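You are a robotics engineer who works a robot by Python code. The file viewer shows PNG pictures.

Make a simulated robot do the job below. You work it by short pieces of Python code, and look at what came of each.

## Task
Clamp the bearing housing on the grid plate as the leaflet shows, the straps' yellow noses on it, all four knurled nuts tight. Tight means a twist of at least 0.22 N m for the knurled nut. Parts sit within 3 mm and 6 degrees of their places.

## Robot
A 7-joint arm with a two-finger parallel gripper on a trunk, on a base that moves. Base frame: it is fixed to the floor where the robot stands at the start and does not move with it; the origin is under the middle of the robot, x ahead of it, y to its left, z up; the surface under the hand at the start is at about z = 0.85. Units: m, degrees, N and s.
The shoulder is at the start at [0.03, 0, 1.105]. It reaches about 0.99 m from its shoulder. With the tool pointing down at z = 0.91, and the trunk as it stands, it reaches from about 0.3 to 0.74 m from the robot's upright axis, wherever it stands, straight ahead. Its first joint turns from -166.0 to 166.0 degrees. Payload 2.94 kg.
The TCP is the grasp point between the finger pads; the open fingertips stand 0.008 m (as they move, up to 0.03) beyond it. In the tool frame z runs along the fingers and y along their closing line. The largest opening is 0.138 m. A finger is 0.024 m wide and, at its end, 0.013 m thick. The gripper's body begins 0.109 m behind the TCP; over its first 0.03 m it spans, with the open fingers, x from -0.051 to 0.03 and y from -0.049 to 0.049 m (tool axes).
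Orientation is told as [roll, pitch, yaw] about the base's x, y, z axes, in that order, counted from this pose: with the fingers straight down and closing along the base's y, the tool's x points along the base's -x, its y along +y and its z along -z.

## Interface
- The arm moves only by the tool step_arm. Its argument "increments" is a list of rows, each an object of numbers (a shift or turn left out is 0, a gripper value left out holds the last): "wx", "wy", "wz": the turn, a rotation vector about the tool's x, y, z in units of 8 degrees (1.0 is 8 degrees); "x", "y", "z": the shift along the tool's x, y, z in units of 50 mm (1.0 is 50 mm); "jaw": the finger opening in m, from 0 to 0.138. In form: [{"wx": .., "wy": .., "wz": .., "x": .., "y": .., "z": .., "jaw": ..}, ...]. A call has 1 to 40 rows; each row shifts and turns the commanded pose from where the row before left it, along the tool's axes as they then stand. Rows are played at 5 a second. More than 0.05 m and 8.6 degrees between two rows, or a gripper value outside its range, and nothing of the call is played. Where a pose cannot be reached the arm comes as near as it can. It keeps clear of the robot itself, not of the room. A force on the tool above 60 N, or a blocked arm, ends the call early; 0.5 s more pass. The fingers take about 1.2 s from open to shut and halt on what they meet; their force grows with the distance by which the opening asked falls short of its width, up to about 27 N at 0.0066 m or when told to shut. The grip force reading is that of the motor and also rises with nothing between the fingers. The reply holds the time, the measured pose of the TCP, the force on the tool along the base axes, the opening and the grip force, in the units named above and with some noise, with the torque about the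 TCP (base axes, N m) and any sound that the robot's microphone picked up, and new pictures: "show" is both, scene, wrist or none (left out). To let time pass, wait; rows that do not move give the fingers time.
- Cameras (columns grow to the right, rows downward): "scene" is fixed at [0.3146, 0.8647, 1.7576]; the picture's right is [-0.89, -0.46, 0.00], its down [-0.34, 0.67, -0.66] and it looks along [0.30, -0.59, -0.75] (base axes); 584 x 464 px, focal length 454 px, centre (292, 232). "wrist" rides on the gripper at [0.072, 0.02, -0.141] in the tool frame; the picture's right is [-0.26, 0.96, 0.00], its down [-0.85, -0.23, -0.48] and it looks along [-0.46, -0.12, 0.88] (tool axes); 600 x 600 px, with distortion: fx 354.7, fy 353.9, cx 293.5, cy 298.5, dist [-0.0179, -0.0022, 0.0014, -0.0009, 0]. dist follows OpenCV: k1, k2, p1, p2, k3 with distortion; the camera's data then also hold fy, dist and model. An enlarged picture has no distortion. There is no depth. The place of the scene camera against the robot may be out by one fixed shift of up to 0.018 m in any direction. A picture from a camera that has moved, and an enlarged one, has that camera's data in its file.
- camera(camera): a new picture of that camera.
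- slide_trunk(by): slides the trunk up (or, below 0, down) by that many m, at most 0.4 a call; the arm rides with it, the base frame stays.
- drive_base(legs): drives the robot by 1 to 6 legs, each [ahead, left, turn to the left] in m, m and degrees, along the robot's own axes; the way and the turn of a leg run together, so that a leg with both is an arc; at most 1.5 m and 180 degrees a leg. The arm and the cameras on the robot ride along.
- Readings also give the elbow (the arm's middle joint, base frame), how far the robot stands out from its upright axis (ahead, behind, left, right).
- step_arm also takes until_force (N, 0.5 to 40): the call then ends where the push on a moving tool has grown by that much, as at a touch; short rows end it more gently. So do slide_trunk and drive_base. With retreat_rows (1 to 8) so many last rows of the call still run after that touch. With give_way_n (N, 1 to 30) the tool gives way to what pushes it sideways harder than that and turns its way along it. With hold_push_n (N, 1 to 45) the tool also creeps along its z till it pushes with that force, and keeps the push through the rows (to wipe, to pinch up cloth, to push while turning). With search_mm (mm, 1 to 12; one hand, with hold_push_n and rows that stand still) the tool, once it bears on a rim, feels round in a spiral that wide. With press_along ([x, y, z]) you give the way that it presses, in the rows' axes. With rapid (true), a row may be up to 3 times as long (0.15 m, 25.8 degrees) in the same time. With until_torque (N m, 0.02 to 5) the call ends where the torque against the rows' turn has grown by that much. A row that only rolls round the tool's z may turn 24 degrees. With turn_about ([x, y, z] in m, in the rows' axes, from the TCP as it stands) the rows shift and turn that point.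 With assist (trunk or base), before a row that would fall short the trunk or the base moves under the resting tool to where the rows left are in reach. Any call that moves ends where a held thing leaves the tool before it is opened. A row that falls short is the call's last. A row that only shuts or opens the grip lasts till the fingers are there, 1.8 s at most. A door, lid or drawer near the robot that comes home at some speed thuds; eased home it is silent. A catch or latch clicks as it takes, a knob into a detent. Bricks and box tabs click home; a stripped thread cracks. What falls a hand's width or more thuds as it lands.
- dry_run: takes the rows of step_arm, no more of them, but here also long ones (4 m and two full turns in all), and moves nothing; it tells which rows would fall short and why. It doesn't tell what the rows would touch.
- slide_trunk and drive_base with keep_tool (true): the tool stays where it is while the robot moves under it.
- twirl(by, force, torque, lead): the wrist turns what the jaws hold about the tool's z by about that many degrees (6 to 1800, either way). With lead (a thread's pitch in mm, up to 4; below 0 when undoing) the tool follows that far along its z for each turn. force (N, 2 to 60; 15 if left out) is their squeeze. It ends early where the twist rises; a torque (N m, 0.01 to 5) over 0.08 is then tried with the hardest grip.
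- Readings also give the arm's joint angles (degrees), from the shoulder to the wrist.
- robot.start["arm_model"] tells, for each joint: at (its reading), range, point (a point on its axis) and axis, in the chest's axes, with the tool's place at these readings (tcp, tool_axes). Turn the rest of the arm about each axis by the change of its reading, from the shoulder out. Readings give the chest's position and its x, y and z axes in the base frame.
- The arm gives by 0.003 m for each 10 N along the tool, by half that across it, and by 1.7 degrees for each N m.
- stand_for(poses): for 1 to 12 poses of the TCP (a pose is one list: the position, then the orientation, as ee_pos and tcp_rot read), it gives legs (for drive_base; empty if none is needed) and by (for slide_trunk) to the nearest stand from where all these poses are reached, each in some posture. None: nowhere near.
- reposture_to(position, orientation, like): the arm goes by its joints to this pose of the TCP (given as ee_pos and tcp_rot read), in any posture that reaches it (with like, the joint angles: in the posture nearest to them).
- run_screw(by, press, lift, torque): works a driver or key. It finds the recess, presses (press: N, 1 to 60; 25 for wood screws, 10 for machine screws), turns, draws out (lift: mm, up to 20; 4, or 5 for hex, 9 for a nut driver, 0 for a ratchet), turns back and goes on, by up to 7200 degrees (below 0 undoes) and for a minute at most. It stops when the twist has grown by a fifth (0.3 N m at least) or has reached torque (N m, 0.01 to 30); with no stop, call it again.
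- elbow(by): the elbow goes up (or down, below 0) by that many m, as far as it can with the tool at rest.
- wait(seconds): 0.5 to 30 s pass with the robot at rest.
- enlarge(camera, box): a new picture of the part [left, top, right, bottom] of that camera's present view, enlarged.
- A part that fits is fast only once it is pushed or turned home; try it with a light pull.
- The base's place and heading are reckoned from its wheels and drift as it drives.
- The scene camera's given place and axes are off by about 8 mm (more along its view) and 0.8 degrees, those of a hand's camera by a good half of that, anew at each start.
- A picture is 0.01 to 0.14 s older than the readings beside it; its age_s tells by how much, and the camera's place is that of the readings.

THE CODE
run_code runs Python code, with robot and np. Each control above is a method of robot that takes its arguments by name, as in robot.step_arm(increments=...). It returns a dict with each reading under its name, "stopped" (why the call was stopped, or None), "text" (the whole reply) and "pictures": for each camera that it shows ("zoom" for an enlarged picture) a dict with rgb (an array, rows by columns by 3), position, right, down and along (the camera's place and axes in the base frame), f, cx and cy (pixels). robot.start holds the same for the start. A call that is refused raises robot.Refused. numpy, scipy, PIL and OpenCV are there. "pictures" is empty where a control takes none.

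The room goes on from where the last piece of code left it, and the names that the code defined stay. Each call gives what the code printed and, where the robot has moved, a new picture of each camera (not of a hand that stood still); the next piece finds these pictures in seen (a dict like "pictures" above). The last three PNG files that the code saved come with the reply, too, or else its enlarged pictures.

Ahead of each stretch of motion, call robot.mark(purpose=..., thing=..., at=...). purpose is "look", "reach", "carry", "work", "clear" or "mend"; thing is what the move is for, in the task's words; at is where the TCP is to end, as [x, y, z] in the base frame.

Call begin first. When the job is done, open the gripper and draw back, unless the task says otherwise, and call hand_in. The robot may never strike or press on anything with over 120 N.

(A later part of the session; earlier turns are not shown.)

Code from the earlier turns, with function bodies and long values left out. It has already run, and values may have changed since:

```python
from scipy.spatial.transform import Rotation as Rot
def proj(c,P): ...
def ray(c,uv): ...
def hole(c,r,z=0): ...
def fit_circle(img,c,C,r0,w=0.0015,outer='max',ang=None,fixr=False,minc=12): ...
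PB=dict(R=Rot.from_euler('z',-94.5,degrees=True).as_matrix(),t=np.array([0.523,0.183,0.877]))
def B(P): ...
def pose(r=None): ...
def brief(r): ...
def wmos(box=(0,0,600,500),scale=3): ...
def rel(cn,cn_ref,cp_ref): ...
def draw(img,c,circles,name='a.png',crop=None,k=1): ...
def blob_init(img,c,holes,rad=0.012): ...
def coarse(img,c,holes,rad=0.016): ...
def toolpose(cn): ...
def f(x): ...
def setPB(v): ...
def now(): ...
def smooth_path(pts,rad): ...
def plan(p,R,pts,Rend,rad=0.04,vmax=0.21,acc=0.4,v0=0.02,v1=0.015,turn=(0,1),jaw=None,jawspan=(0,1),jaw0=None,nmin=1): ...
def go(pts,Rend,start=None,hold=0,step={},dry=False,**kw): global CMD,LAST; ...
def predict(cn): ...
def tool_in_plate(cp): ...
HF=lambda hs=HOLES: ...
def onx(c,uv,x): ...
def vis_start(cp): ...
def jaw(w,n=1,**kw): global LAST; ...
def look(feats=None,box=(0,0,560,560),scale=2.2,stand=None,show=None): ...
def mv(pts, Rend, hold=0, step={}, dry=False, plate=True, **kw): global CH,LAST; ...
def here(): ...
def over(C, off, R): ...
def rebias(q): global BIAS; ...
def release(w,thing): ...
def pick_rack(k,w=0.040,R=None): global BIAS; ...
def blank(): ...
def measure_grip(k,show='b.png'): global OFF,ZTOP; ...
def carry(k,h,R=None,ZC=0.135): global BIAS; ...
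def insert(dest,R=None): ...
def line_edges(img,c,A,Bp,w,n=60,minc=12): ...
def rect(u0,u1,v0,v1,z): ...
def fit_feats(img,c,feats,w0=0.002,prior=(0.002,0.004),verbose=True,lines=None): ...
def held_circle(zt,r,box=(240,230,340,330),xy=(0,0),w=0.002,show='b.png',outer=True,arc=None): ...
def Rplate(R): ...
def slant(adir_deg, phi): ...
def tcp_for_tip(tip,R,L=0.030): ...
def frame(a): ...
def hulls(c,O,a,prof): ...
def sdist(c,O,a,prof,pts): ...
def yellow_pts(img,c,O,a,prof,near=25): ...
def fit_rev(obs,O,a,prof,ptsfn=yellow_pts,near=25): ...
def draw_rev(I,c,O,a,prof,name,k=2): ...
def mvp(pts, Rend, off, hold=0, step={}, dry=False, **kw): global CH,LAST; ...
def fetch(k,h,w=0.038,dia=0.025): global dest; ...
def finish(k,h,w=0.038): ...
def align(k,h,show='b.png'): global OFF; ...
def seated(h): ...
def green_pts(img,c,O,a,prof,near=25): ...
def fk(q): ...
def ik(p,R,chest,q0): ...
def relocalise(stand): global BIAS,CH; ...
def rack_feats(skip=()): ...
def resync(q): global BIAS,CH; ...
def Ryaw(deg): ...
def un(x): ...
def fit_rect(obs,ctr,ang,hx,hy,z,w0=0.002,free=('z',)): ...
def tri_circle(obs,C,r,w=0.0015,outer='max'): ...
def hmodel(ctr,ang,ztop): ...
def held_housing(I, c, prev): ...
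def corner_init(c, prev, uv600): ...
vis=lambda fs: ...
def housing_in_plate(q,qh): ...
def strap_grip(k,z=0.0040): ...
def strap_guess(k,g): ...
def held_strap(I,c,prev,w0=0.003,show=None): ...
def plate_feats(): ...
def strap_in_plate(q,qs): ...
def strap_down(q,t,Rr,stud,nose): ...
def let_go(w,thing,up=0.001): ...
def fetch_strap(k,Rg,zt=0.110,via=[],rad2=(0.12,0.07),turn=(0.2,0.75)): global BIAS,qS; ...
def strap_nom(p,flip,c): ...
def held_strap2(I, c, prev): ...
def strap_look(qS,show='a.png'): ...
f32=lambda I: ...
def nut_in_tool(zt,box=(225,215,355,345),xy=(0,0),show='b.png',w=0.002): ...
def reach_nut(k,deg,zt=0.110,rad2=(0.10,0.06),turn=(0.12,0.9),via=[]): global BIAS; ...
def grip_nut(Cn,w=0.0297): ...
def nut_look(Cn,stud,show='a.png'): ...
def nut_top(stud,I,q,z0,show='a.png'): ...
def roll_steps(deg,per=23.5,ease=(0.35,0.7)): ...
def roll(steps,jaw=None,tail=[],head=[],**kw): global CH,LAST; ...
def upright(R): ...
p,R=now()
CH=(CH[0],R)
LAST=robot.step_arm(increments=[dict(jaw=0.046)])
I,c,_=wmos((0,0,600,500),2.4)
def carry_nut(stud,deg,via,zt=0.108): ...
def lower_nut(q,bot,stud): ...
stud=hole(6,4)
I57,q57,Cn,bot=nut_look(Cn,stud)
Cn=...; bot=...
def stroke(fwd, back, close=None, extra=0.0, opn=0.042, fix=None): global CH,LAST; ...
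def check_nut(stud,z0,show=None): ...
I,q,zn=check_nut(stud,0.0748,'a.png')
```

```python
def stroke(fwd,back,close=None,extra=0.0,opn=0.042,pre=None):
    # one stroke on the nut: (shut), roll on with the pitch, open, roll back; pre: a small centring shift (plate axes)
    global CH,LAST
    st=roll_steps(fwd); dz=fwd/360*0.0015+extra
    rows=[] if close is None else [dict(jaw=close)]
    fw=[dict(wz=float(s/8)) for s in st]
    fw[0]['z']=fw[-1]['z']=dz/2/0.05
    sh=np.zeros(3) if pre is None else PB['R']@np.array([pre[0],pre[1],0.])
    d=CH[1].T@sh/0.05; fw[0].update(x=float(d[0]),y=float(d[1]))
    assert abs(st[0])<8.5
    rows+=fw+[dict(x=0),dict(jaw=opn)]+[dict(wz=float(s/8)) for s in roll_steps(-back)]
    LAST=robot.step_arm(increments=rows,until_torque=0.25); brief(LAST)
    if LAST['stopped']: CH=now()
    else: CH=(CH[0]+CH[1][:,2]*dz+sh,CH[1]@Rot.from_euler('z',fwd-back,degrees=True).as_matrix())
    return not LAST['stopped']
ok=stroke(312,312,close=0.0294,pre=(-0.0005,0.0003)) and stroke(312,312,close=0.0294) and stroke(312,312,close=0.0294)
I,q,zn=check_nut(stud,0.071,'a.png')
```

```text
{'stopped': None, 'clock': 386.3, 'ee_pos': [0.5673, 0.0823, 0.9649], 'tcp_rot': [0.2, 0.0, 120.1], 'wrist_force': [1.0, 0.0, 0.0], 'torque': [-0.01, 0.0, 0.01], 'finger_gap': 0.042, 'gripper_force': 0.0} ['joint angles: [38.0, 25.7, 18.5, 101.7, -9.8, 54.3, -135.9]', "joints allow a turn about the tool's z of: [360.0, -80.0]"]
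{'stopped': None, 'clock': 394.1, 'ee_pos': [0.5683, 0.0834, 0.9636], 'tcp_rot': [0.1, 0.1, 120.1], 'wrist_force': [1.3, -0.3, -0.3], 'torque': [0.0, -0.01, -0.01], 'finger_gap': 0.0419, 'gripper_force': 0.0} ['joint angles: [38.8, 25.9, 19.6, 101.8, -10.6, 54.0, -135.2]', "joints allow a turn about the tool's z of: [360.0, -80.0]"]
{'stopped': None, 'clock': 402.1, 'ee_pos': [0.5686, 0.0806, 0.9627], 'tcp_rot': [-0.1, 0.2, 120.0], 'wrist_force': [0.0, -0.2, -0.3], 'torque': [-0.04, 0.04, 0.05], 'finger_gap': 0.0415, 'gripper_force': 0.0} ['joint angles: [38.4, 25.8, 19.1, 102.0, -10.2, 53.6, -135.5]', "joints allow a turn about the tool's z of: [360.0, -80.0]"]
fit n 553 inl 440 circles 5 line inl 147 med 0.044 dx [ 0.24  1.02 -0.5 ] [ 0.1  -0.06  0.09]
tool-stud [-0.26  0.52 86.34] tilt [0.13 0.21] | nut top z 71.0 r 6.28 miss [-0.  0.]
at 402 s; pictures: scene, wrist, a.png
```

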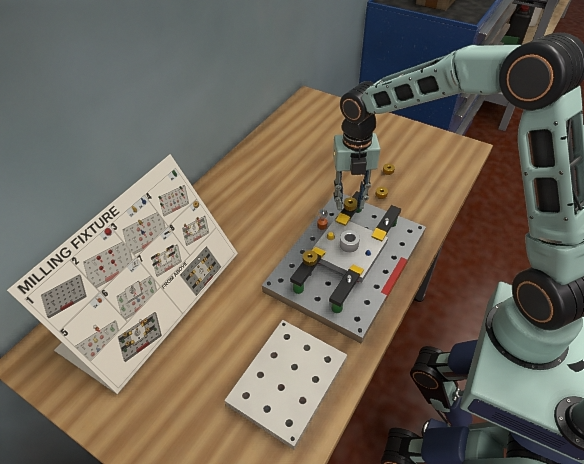

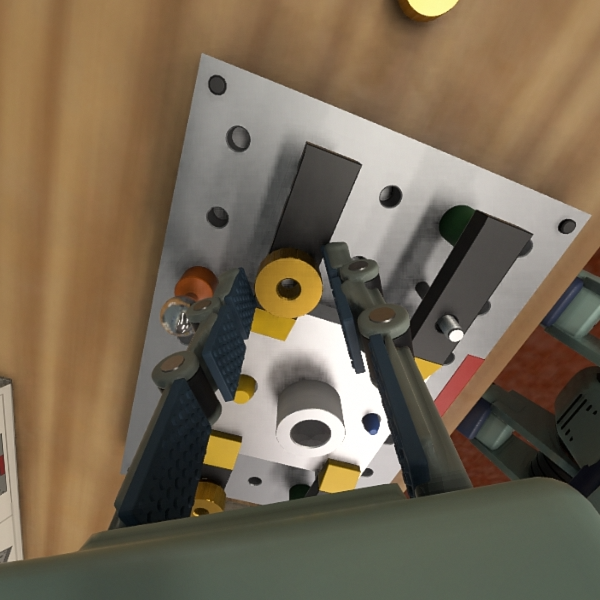

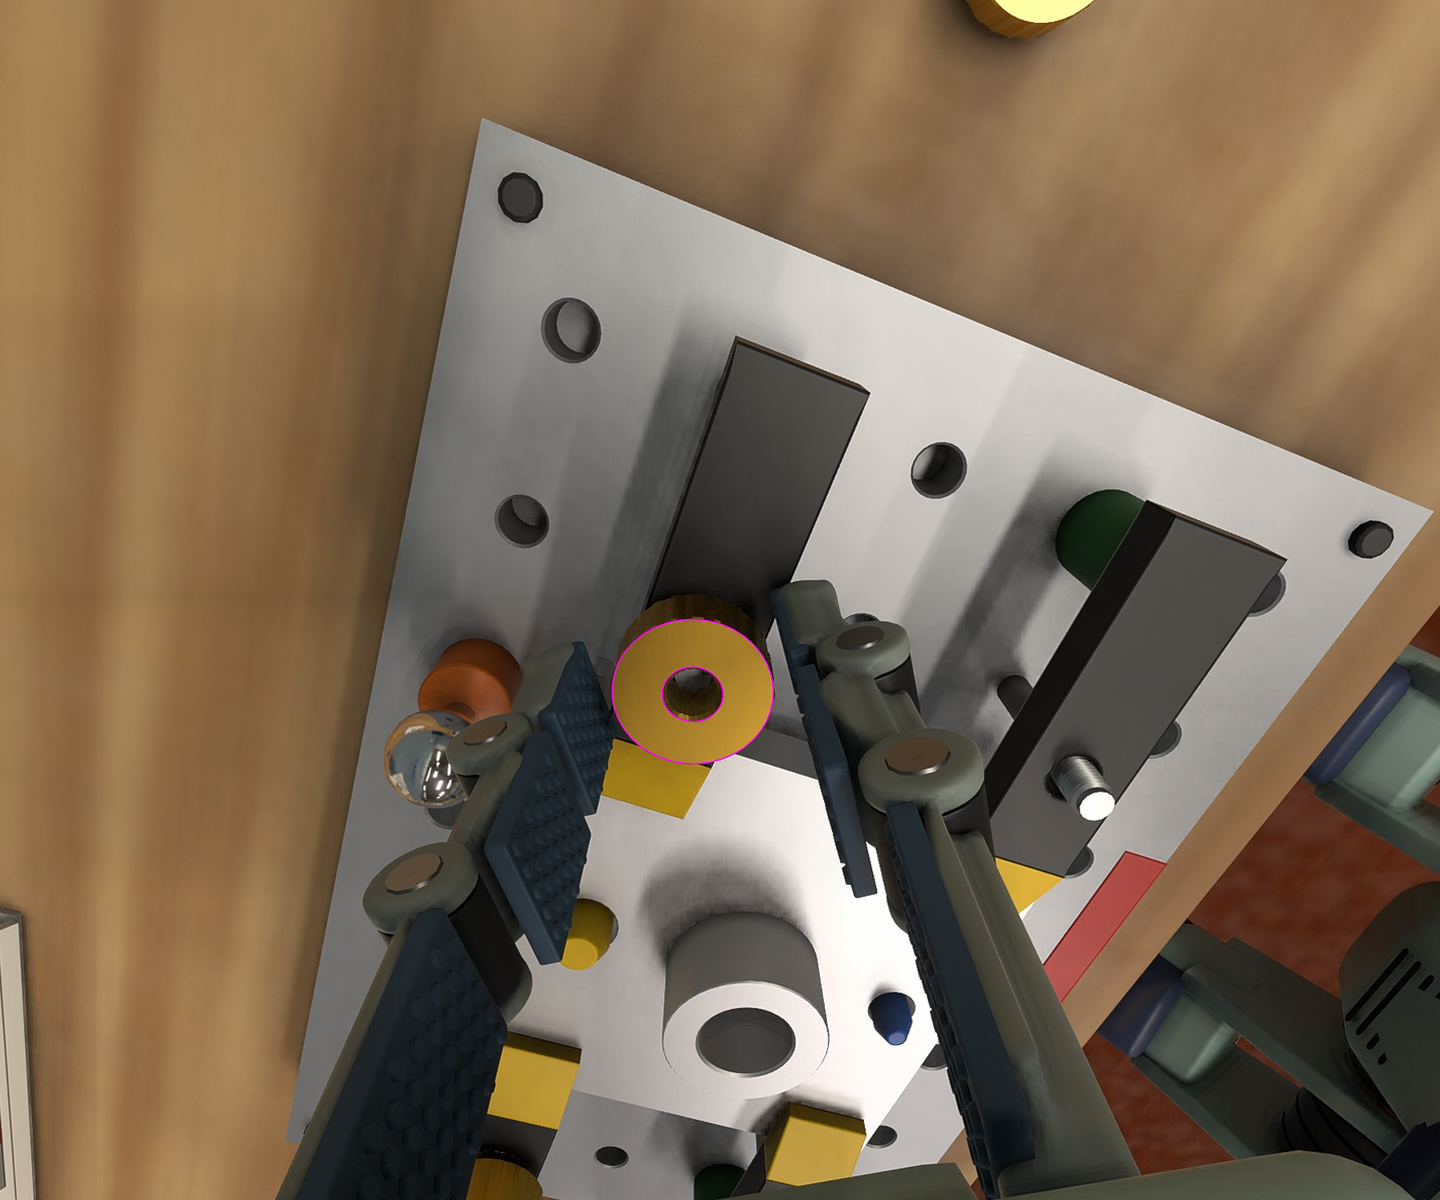

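```python
def tighten(fast,slow=2.6,lim=0.34):
    global CH,LAST
    y0=LAST['tcp_rot'][2]
    n=int(np.ceil((fast-8-16-14-7)/23.5)); st=[8,16]+[(fast-45)/n]*n+[14,7]
    st+=[slow]*(39-len(st))
    rows=[dict(jaw=0.0245)]+[dict(wz=float(s/8)) for s in st]
    rows[1]['z']=0.0005/0.05; rows[n+4]['z']=0.0005/0.05
    LAST=robot.step_arm(increments=rows,until_torque=lim); brief(LAST)
    print('turned',(y0-LAST['tcp_rot'][2])%360,'of',sum(st))
    CH=now()
    if LAST['stopped'] and 'torque' in LAST['stopped']:
        roll([1.6,1.6],tail=[dict(x=0)]*2)
        print('turned',(y0-LAST['tcp_rot'][2])%360,'twist',LAST['torque'][2],LAST['joint angles'])
tighten(262)
I,q,zn=check_nut(stud,0.0697,'a.png')
```

```text
{'stopped': 'stopped in row 29: the torque grew by the amount asked; the commanded pose is now the measured one', 'clock': 411.5, 'ee_pos': [0.5691, 0.0817, 0.9612], 'tcp_rot': [-0.1, -0.2, -175.5], 'wrist_force': [0.0, 0.0, 0.2], 'torque': [-0.05, 0.01, -0.2], 'finger_gap': 0.0329, 'gripper_force': 26.1} ['joint angles: [-9.1, 31.3, -42.9, 101.8, 25.1, 57.0, 131.5]', "joints allow a turn about the tool's z of: [70.0, -360.0]", 'stopped in row 29: the torque grew by the amount asked; the commanded pose is now the measured one']
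turned 295.5 of 327.0
{'stopped': None, 'clock': 412.4, 'ee_pos': [0.5691, 0.0817, 0.9612], 'tcp_rot': [-0.1, -0.1, -177.7], 'wrist_force': [0.7, -0.3, 0.2], 'torque': [-0.1, 0.07, 0.36], 'finger_gap': 0.0329, 'gripper_force': 26.1} ['mean force: [-0.24, -0.36, 0.04]', 'joint angles: [-9.5, 31.5, -43.4, 101.8, 25.4, 57.1, 133.4]', "joints allow a turn about the tool's z of: [60.0, -360.0]"]
turned 297.7 twist 0.36 [-9.5, 31.5, -43.4, 101.8, 25.4, 57.1, 133.4]
fit n 456 inl 328 circles 5 line inl 111 med 0.059 dx [-1.03  1.18 -1.71] [ 0.01 -0.02  0.35]
tool-stud [ 0.14  0.12 84.38] tilt [-0.11 -0.06] | nut top z 69.85 r 6.27 miss [-0.04  0.01]
at 412 s; pictures: scene, wrist, a.png
```

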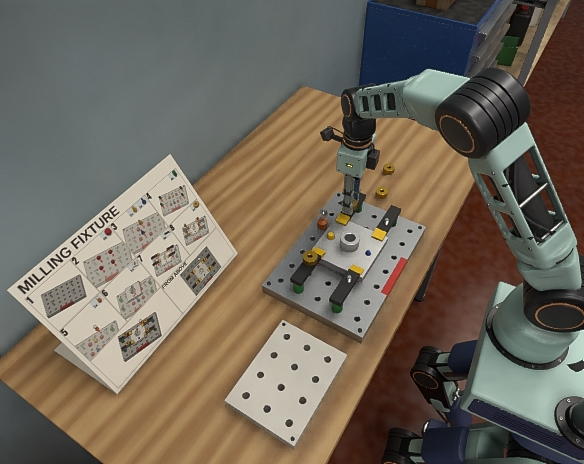

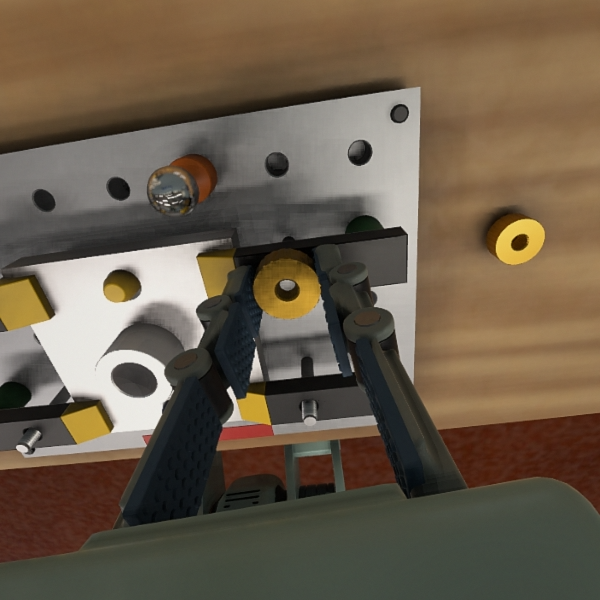

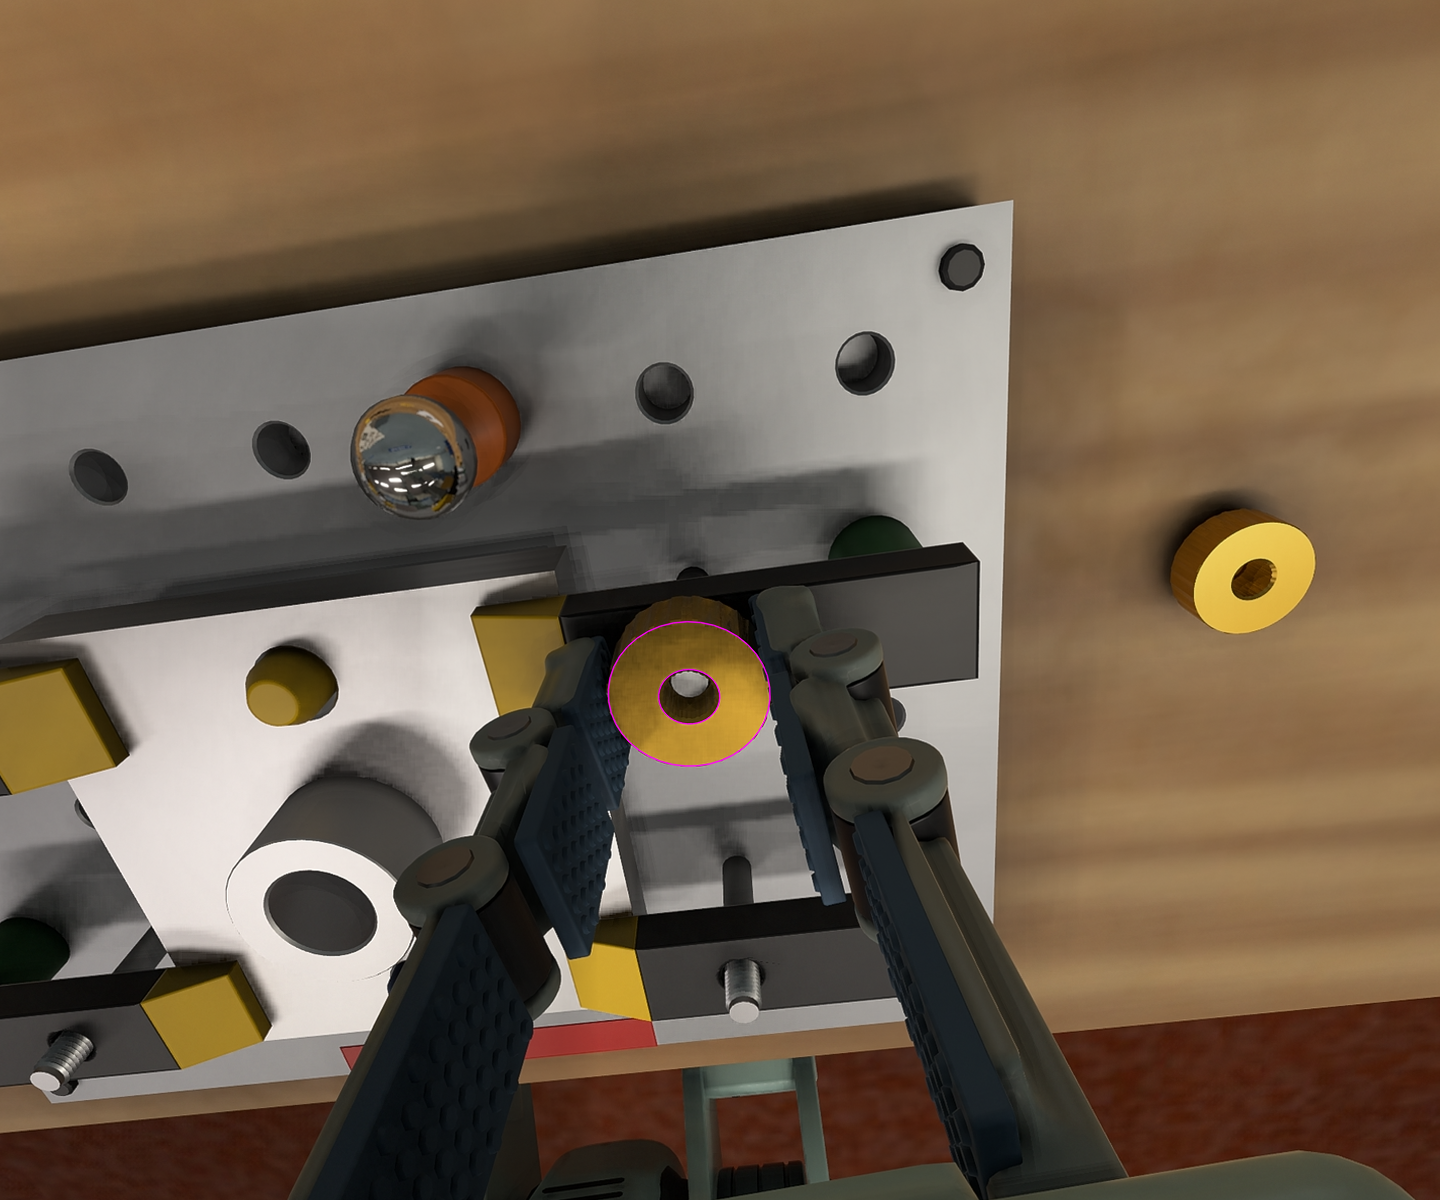

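```python
def leave_nut(stud):
    global LAST
    robot.mark(purpose='clear',thing='knurled nut',at=B(stud+[0,0,0.12]).tolist())
    LAST=robot.step_arm(increments=[dict(jaw=0.046)]); brief(LAST)
    I,q,zn=check_nut(stud,0.0697); resync(q)
leave_nut(stud)
Cn=reach_nut('n1',-52,zt=0.118,rad2=(0.10,0.06),turn=(0.08,0.92)); print(LAST['joint angles'])
if abs(Cn[0])<0.002 and abs(Cn[1])<0.002 and abs(Cn[2]-0.0155)<0.002: Cn=grip_nut(Cn*[0.8,1,1],0.0294)
```

```text
{'stopped': None, 'clock': 413.0, 'ee_pos': [0.5691, 0.0818, 0.9612], 'tcp_rot': [-0.1, -0.1, -178.2], 'wrist_force': [-0.4, -0.2, -0.6], 'torque': [0.01, -0.01, 0.0], 'finger_gap': 0.046, 'gripper_force': 0.0} ['mean force: [-0.26, -0.31, -0.17]', 'joint angles: [-9.6, 31.5, -43.5, 101.8, 25.5, 57.1, 133.8]', "joints allow a turn about the tool's z of: [60.0, -360.0]"]
fit n 432 inl 312 circles 4 line inl 103 med 0.062 dx [-0.74  0.06 -0.43] [-0.05 -0.11  0.07]
tool-stud [ 0.05  0.21 84.45] tilt [-0.1  -0.05] | nut top z 69.83 r 6.28 miss [-0.04  0.01]
{'stopped': None, 'clock': 417.9, 'ee_pos': [0.5436, -0.1778, 0.8839], 'tcp_rot': [-0.1, 0.1, -57.3], 'wrist_force': [0.8, -0.4, -0.1], 'torque': [-0.03, 0.03, 0.04], 'finger_gap': 0.0499, 'gripper_force': 0.2} ['mean force: [0.03, -0.2, -0.02]', 'joint angles: [38.5, 51.7, -15.3, 69.8, 13.7, 60.4, 1.9]', "joints allow a turn about the tool's z of: [190.0, -210.0]"]
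  rows 24 meas-cmd mm [-2.09  0.29  0.01] deg [ 0.08  0.22 -0.28] plate [361.6  48.    7.5]
nut top in tool [-1.21  0.97 15.21] res 0.018 48 | bore [-1.22  0.96 15.21] 6.3
[38.5, 51.7, -15.3, 69.8, 13.7, 60.4, 1.9]
{'stopped': None, 'clock': 419.0, 'ee_pos': [0.5438, -0.1795, 0.8834], 'tcp_rot': [-0.1, 0.1, -57.3], 'wrist_force': [0.6, 0.4, -0.5], 'torque': [0.0, 0.02, 0.0], 'finger_gap': 0.0332, 'gripper_force': 13.2} ['mean force: [0.31, 0.01, -0.2]', 'joint angles: [38.6, 51.9, -15.3, 69.5, 13.7, 60.5, 2.0]', "joints allow a turn about the tool's z of: [190.0, -200.0]"]
  rows 4 meas-cmd mm [-2.26  0.07 -0.81] deg [ 0.1   0.16 -0.27] plate [362.6  48.4   6.7]
nut top in tool [-0.   -0.18 15.17] res 0.016 48 | bore [-0.01 -0.18 15.17] 6.31
at 419 s; pictures: scene, wrist, b.png
```

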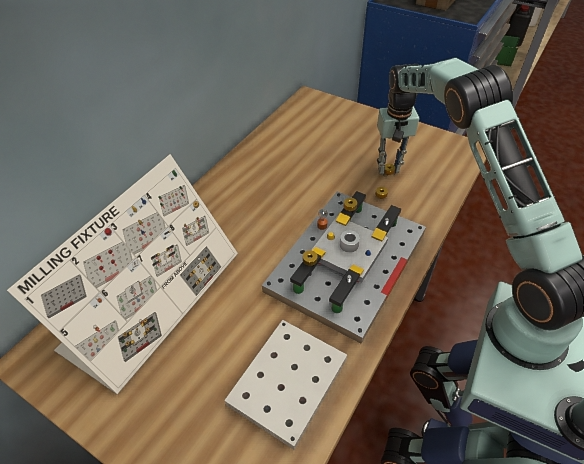

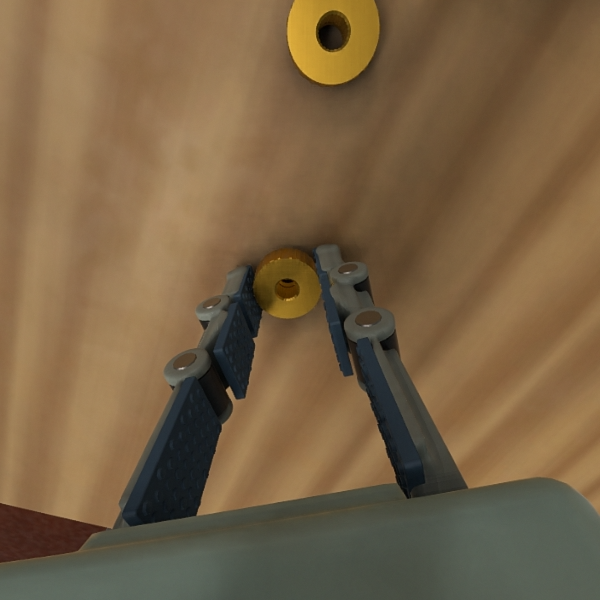

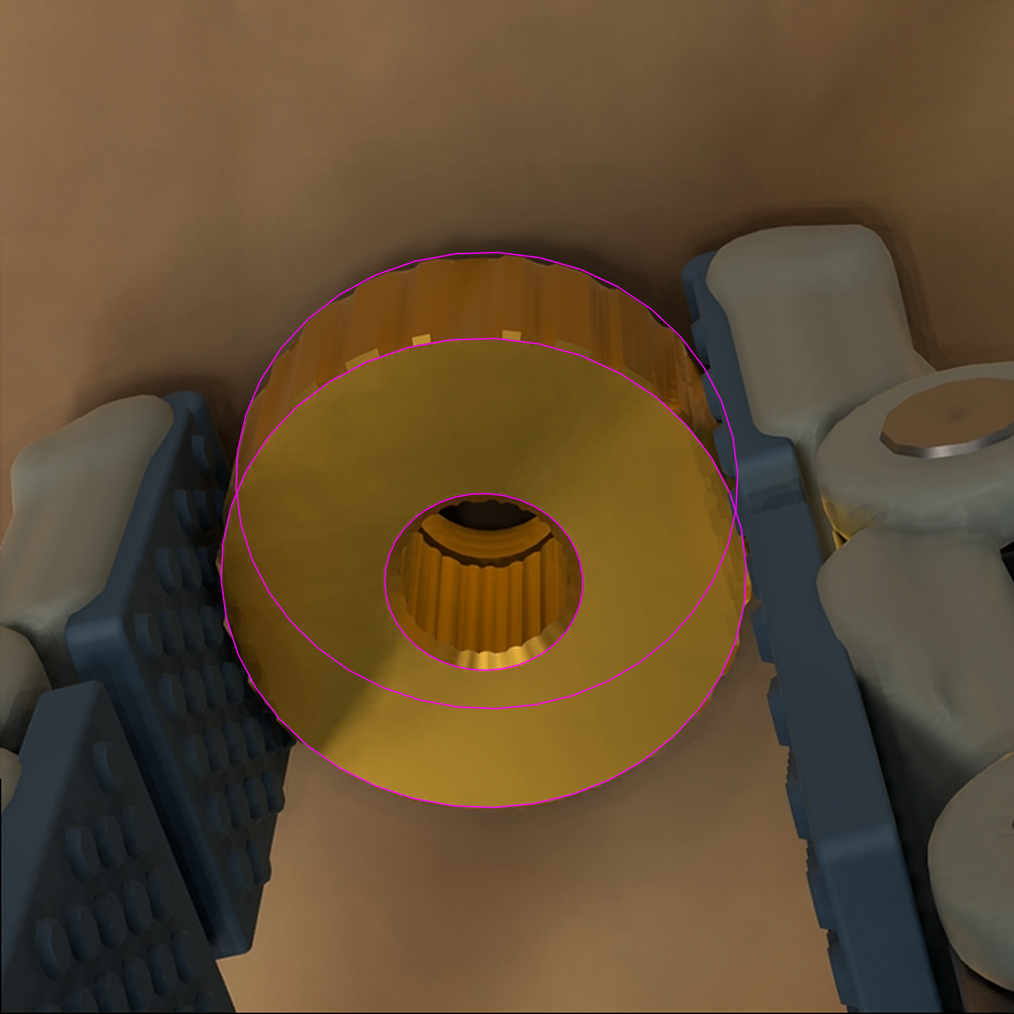

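```python
stud=hole(6,2)
carry_nut(stud,70,(0.26,0.011))
I59,q59,Cn,bot=nut_look(Cn,stud); print(LAST['joint angles'])
if not LAST['stopped'] and np.hypot(*(bot-stud)[:2])<0.002 and 0.063<bot[2]<0.068:
    lower_nut(q59,bot,stud)
    I,q,zn=check_nut(stud,0.076,'c.png'); resync(q)
print(robot.dry_run(increments=[dict(wz=float(s/8)) for s in np.r_[roll_steps(255),roll_steps(-310)]])['text'])
```

```text
{'stopped': None, 'clock': 423.9, 'ee_pos': [0.4681, 0.09, 0.9757], 'tcp_rot': [-0.1, 0.1, 64.6], 'wrist_force': [0.7, 0.7, -1.6], 'torque': [-0.01, 0.01, 0.02], 'finger_gap': 0.0332, 'gripper_force': 12.9} ['mean force: [0.1, -0.07, -0.79]', 'joint angles: [38.2, 11.1, 10.9, 119.8, -2.8, 49.2, -90.8]', "joints allow a turn about the tool's z of: [270.0, -90.0]"]
  rows 23 meas-cmd mm [-2.   -0.54  0.8 ] deg [-0.04 -0.06 -0.15] plate [100.7 -52.1 101.3]
fit n 820 inl 579 circles 8 line inl 176 med 0.065 dx [-0.06  1.51 -1.43] [ 0.   -0.01  0.01]
nut top in tool [ 0.02 -0.16 15.12] res 0.025 48 | bore [ 0.02 -0.17 15.12] 6.3
tool [100.61 -50.61  99.87] tilt [0.04 0.06] cmd [ 99.94 -50.17 100.5 ] | nut underside - stud [ 0.71 -0.43 64.75]
[38.2, 11.1, 10.9, 119.8, -2.8, 49.2, -90.8]
{'stopped': "stopped in row 8: the force on the tool changed by as much as was asked; the commanded pose now lies on the row's line, as far along as the tool got", 'clock': 426.0, 'ee_pos': [0.4695, 0.0911, 0.9673], 'tcp_rot': [-0.1, 0.1, 64.6], 'wrist_force': [-1.0, 0.0, -0.4], 'torque': [0.02, 0.0, 0.01], 'finger_gap': 0.0326, 'gripper_force': 12.2} ['joint angles: [37.9, 12.1, 10.9, 120.3, -3.1, 47.8, -90.4]', "joints allow a turn about the tool's z of: [320.0, -90.0]", "stopped in row 8: the force on the tool changed by as much as was asked; the commanded pose now lies on the row's line, as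 far along as the tool got"]
STOPPED clock: 426.0
ee_pos: [0.4695, 0.0911, 0.9673]
tcp_rot: [-0.1, 0.1, 64.6]
wrist_force: [-1.0, 0.0, -0.4]
torque: [0.02, 0.0, 0.01]
finger_gap: 0.0326
gripper_force: 12.2
joint angles: [37.9, 12.1, 10.9, 120.3, -3.1, 47.8, -90.4]
elbow: [0.2168, 0.2122, 1.4486]
joints allow a turn about the tool's z of: [320.0, -90.0]
trunk travel left (down, up): [-0.324, 0.13]
robot x, y, heading: [0.0991, 0.2745, -0.4]
stands out: [0.43, 0.283, 0.283, 0.283]
chest position: [0.097, 0.2771, 1.1037]
chest axes: [[1.0, -0.0067, 0.0], [0.0067, 1.0, 0.0], [0.0, 0.0, 1.0]]
stopped in row 8: the force on the tool changed by as much as was asked; the commanded pose now lies on the row's line, as far along as the tool got
  rows 10 meas-cmd mm [-0.5  -0.62 -0.63] deg [0. 0. 0.] plate [ 98.8 -51.1  92.4]
fit n 741 inl 553 circles 9 line inl 166 med 0.056 dx [ 1.01  1.27 -1.52] [-0.02  0.11  0.1 ]
tool-stud [-0.58 -0.   91.01] tilt [0.02 0.08] | nut top z 75.8 r 6.28 miss [-0.02 -0.03]
every row is in reach
at 426 s; pictures: scene, wrist, b.png, a.png, c.png
```

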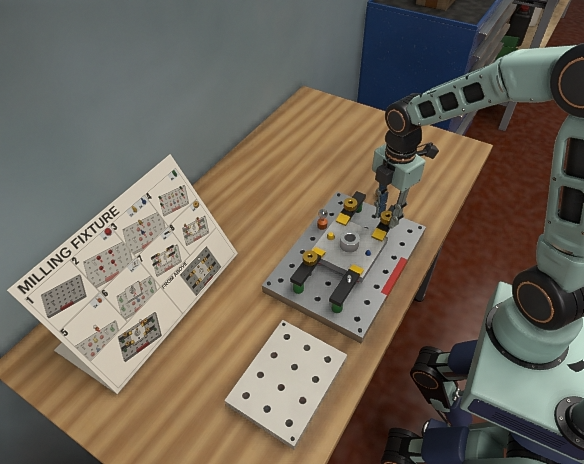

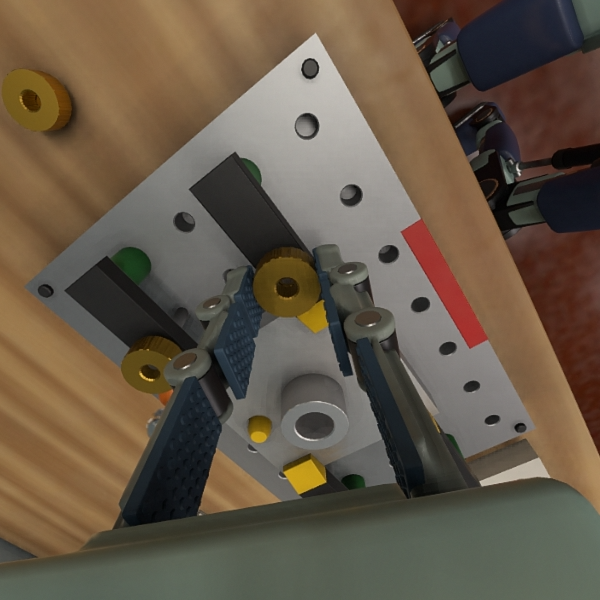

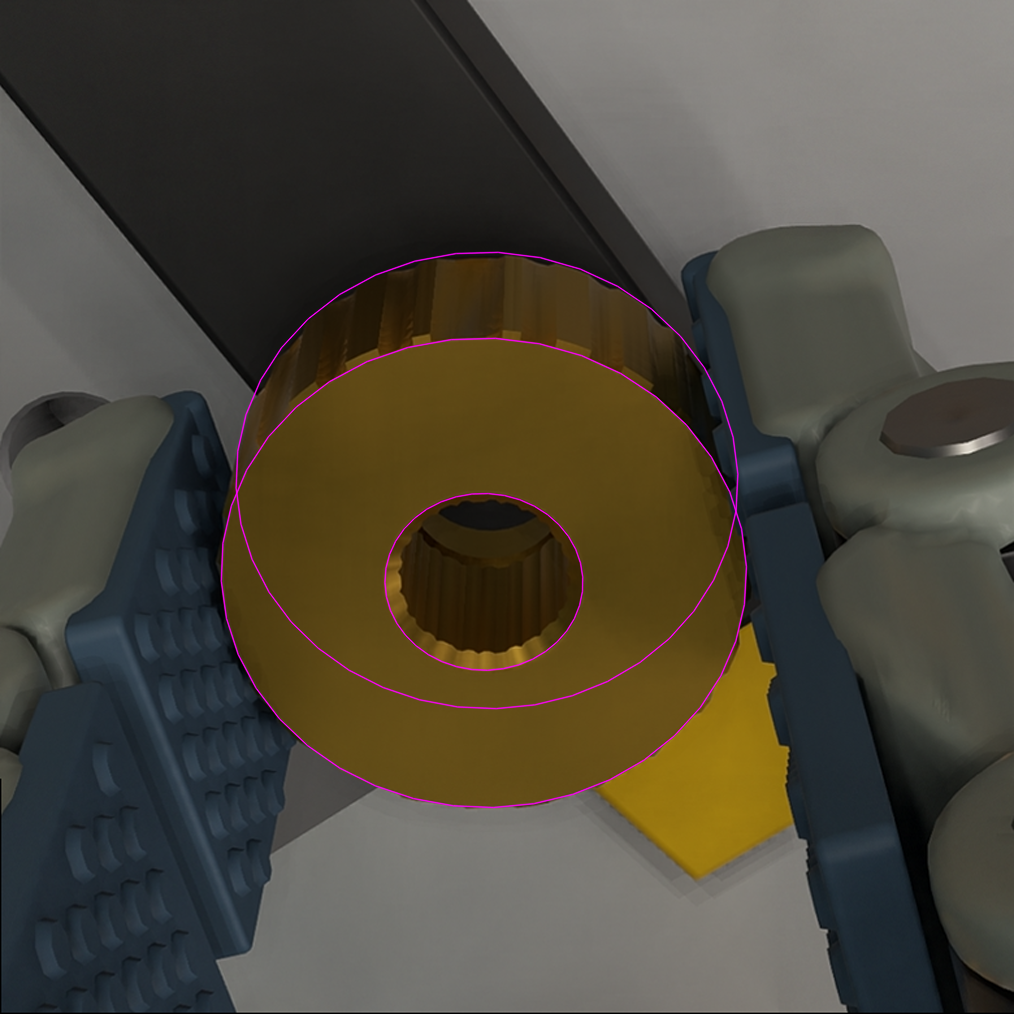

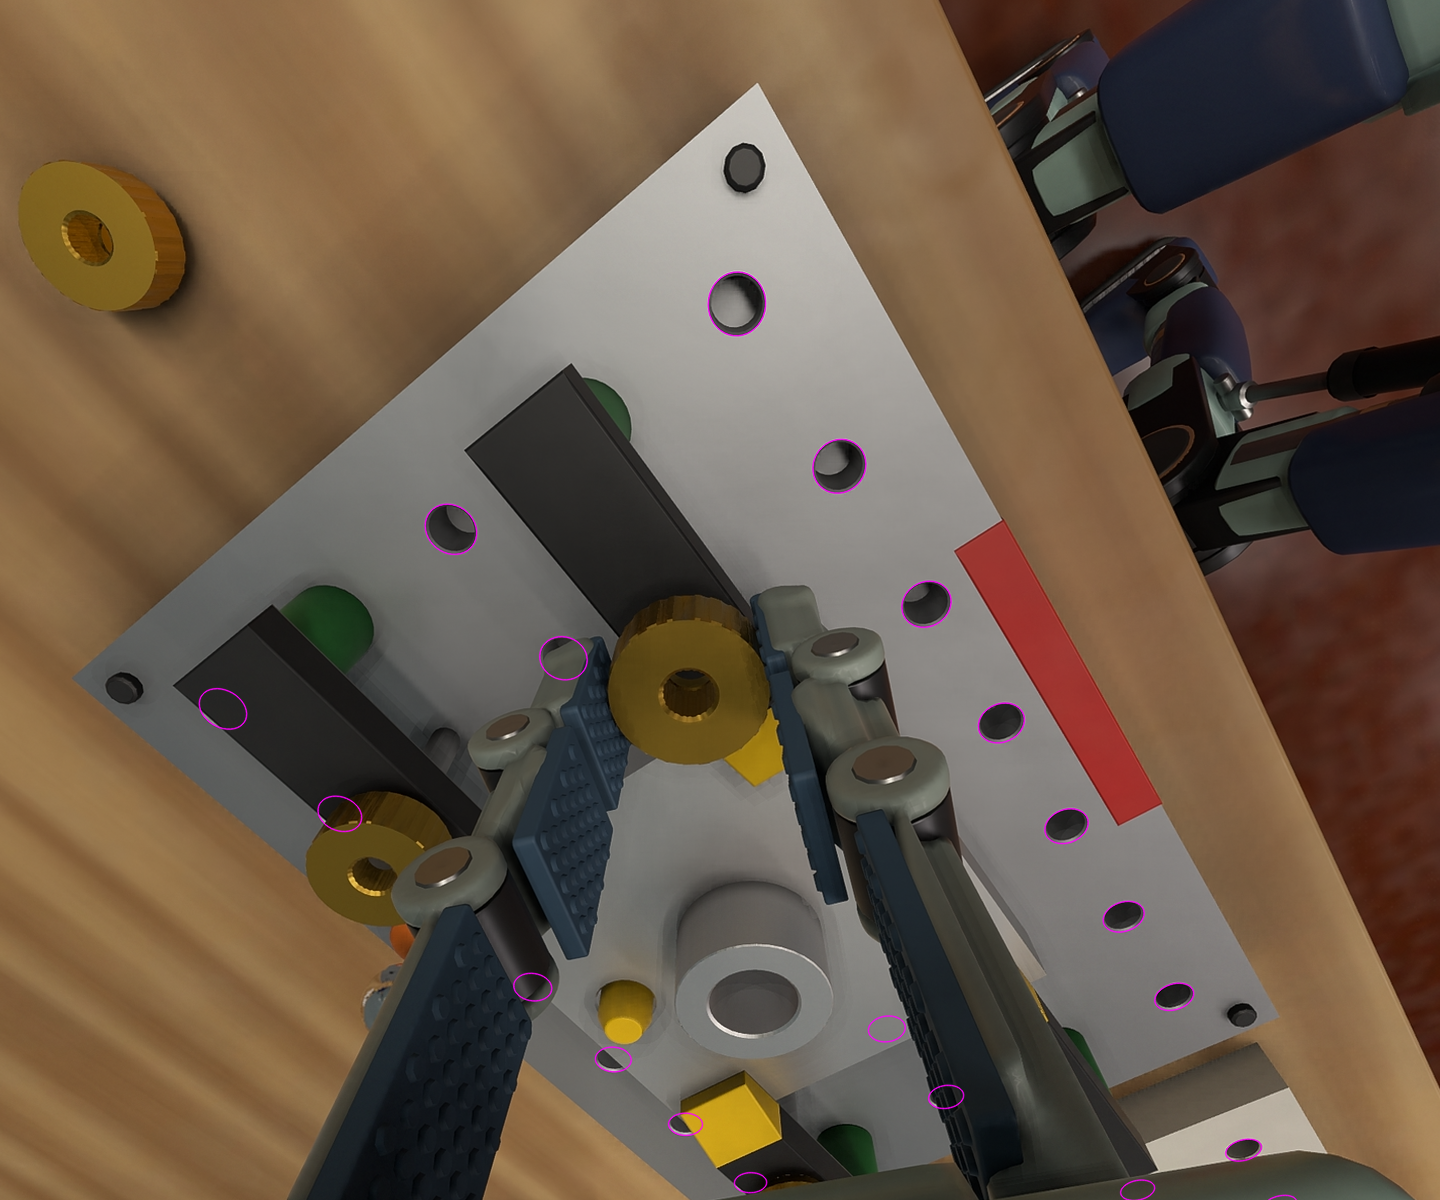

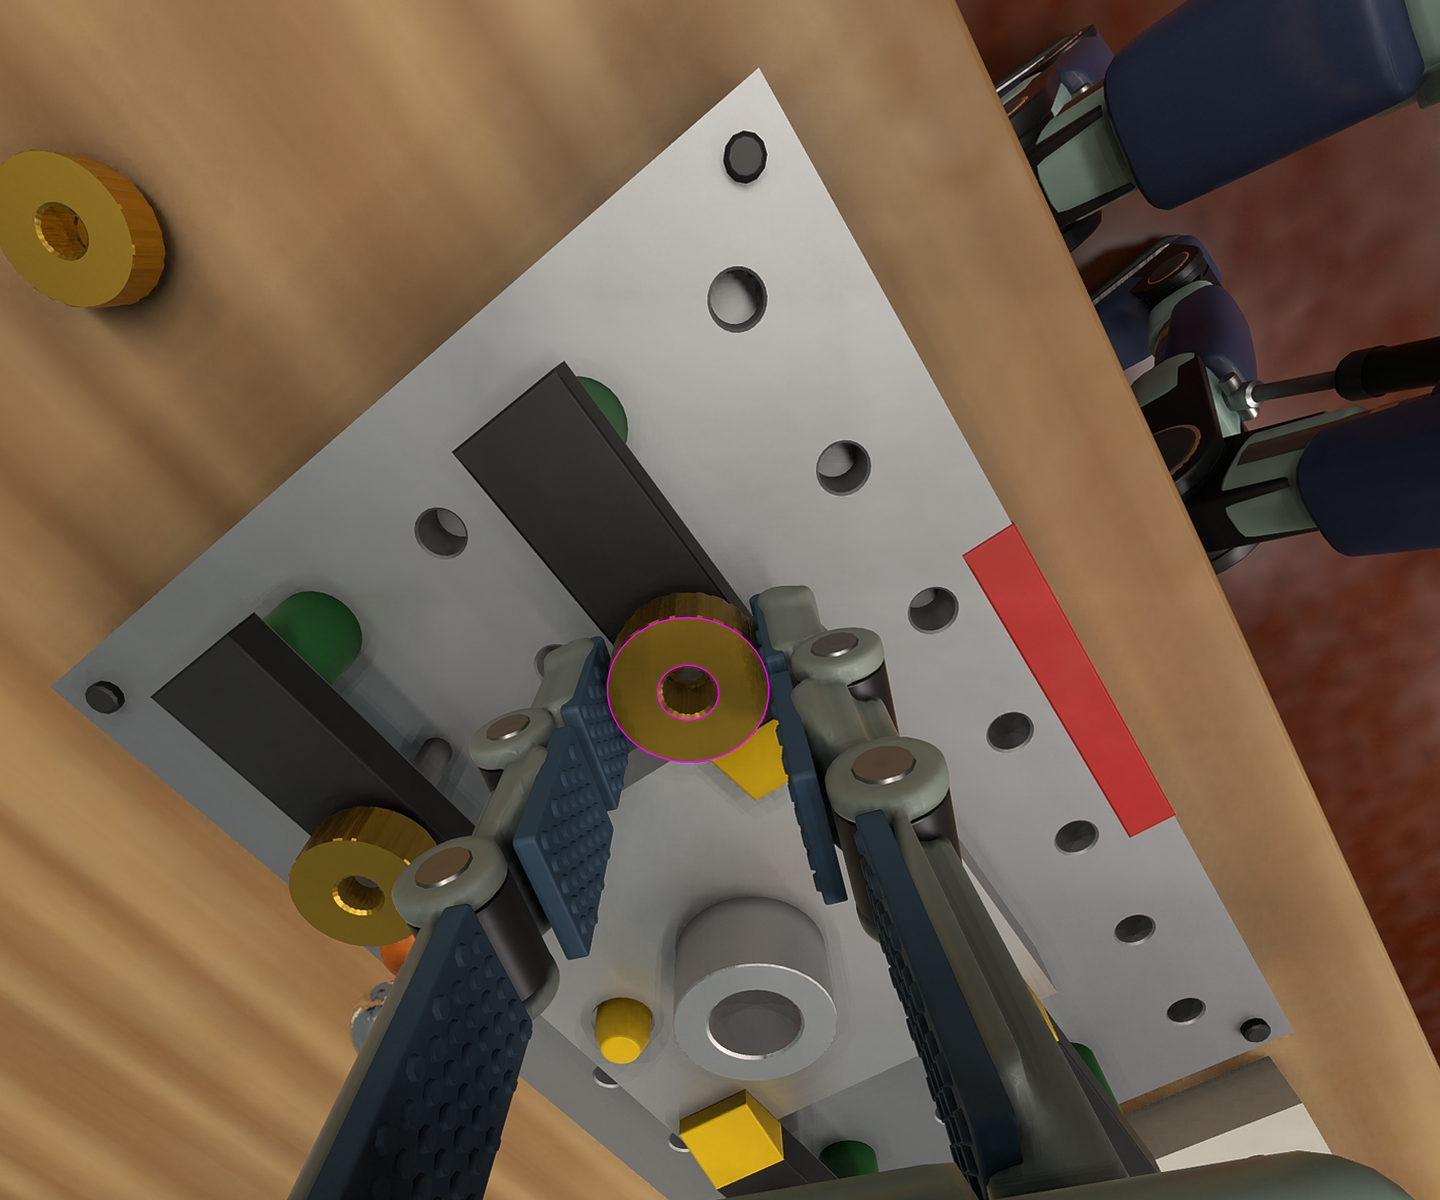

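```python
def run_down(stud,first,q,each=312):
    robot.mark(purpose='work',thing='knurled nut',at=B(stud+[0,0,0.0850]).tolist())
    p,R=tool_in_plate(q)
    if not stroke(first,310,extra=0.0002,pre=0.6*(stud-p)): return None
    I,q,zn=check_nut(stud,0.0748)
    if abs(zn-(0.07585-first/360*0.0015))>0.0004: print('not following'); return zn
    p,R=tool_in_plate(q)
    ok=stroke(each,each,close=0.0294,pre=0.4*(stud-p)) and stroke(each,each,close=0.0294) and stroke(each,each,close=0.0294)
    I,q,zn=check_nut(stud,0.071,'a.png'); print(LAST['joint angles'])
    return zn
zn=run_down(stud,255,q)
```

```text
{'stopped': None, 'clock': 432.8, 'ee_pos': [0.4691, 0.0905, 0.9661], 'tcp_rot': [0.1, -0.2, 119.9], 'wrist_force': [-0.8, 0.6, -0.5], 'torque': [-0.01, -0.03, 0.01], 'finger_gap': 0.0416, 'gripper_force': 0.2} ['joint angles: [44.6, 12.8, 18.3, 120.1, -5.4, 48.0, -143.4]', "joints allow a turn about the tool's z of: [330.0, -30.0]"]
fit n 868 inl 692 circles 14 line inl 143 med 0.054 dx [0.01 1.3  0.43] [ 0.01 -0.01 -0.22]
tool-stud [ 0.15  0.28 89.7 ] tilt [-0.07 -0.2 ] | nut top z 74.78 r 6.28 miss [-0.01  0.02]
{'stopped': None, 'clock': 440.9, 'ee_pos': [0.4695, 0.0903, 0.9639], 'tcp_rot': [-0.1, -0.2, 119.9], 'wrist_force': [0.0, -0.4, 0.8], 'torque': [0.0, -0.01, 0.01], 'finger_gap': 0.0426, 'gripper_force': 0.0} ['joint angles: [43.2, 12.7, 16.4, 120.4, -4.6, 47.6, -144.3]', "joints allow a turn about the tool's z of: [330.0, -30.0]"]
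{'stopped': None, 'clock': 448.7, 'ee_pos': [0.4688, 0.0916, 0.9636], 'tcp_rot': [0.1, 0.0, 119.8], 'wrist_force': [0.3, 0.9, -0.2], 'torque': [0.01, 0.01, -0.03], 'finger_gap': 0.0422, 'gripper_force': 0.1} ['joint angles: [45.5, 12.9, 19.5, 120.5, -6.1, 47.5, -142.6]', "joints allow a turn about the tool's z of: [330.0, -30.0]"]
{'stopped': None, 'clock': 456.6, 'ee_pos': [0.4683, 0.0921, 0.9616], 'tcp_rot': [0.1, 0.0, 119.8], 'wrist_force': [-0.6, -0.2, -0.5], 'torque': [0.01, 0.0, 0.02], 'finger_gap': 0.0412, 'gripper_force': 0.1} ['joint angles: [44.2, 13.0, 18.0, 120.6, -5.7, 47.2, -143.0]', "joints allow a turn about the tool's z of: [330.0, -30.0]"]
fit n 843 inl 680 circles 14 line inl 120 med 0.052 dx [-0.45 -0.91 -1.5 ] [0.02 0.01 0.02]
tool-stud [-0.48  0.01 85.02] tilt [ 0.19 -0.11] | nut top z 70.87 r 6.27 miss [-0.    0.01]
[44.2, 13.0, 18.0, 120.6, -5.7, 47.2, -143.0]
at 457 s; pictures: scene, wrist, a.png
```

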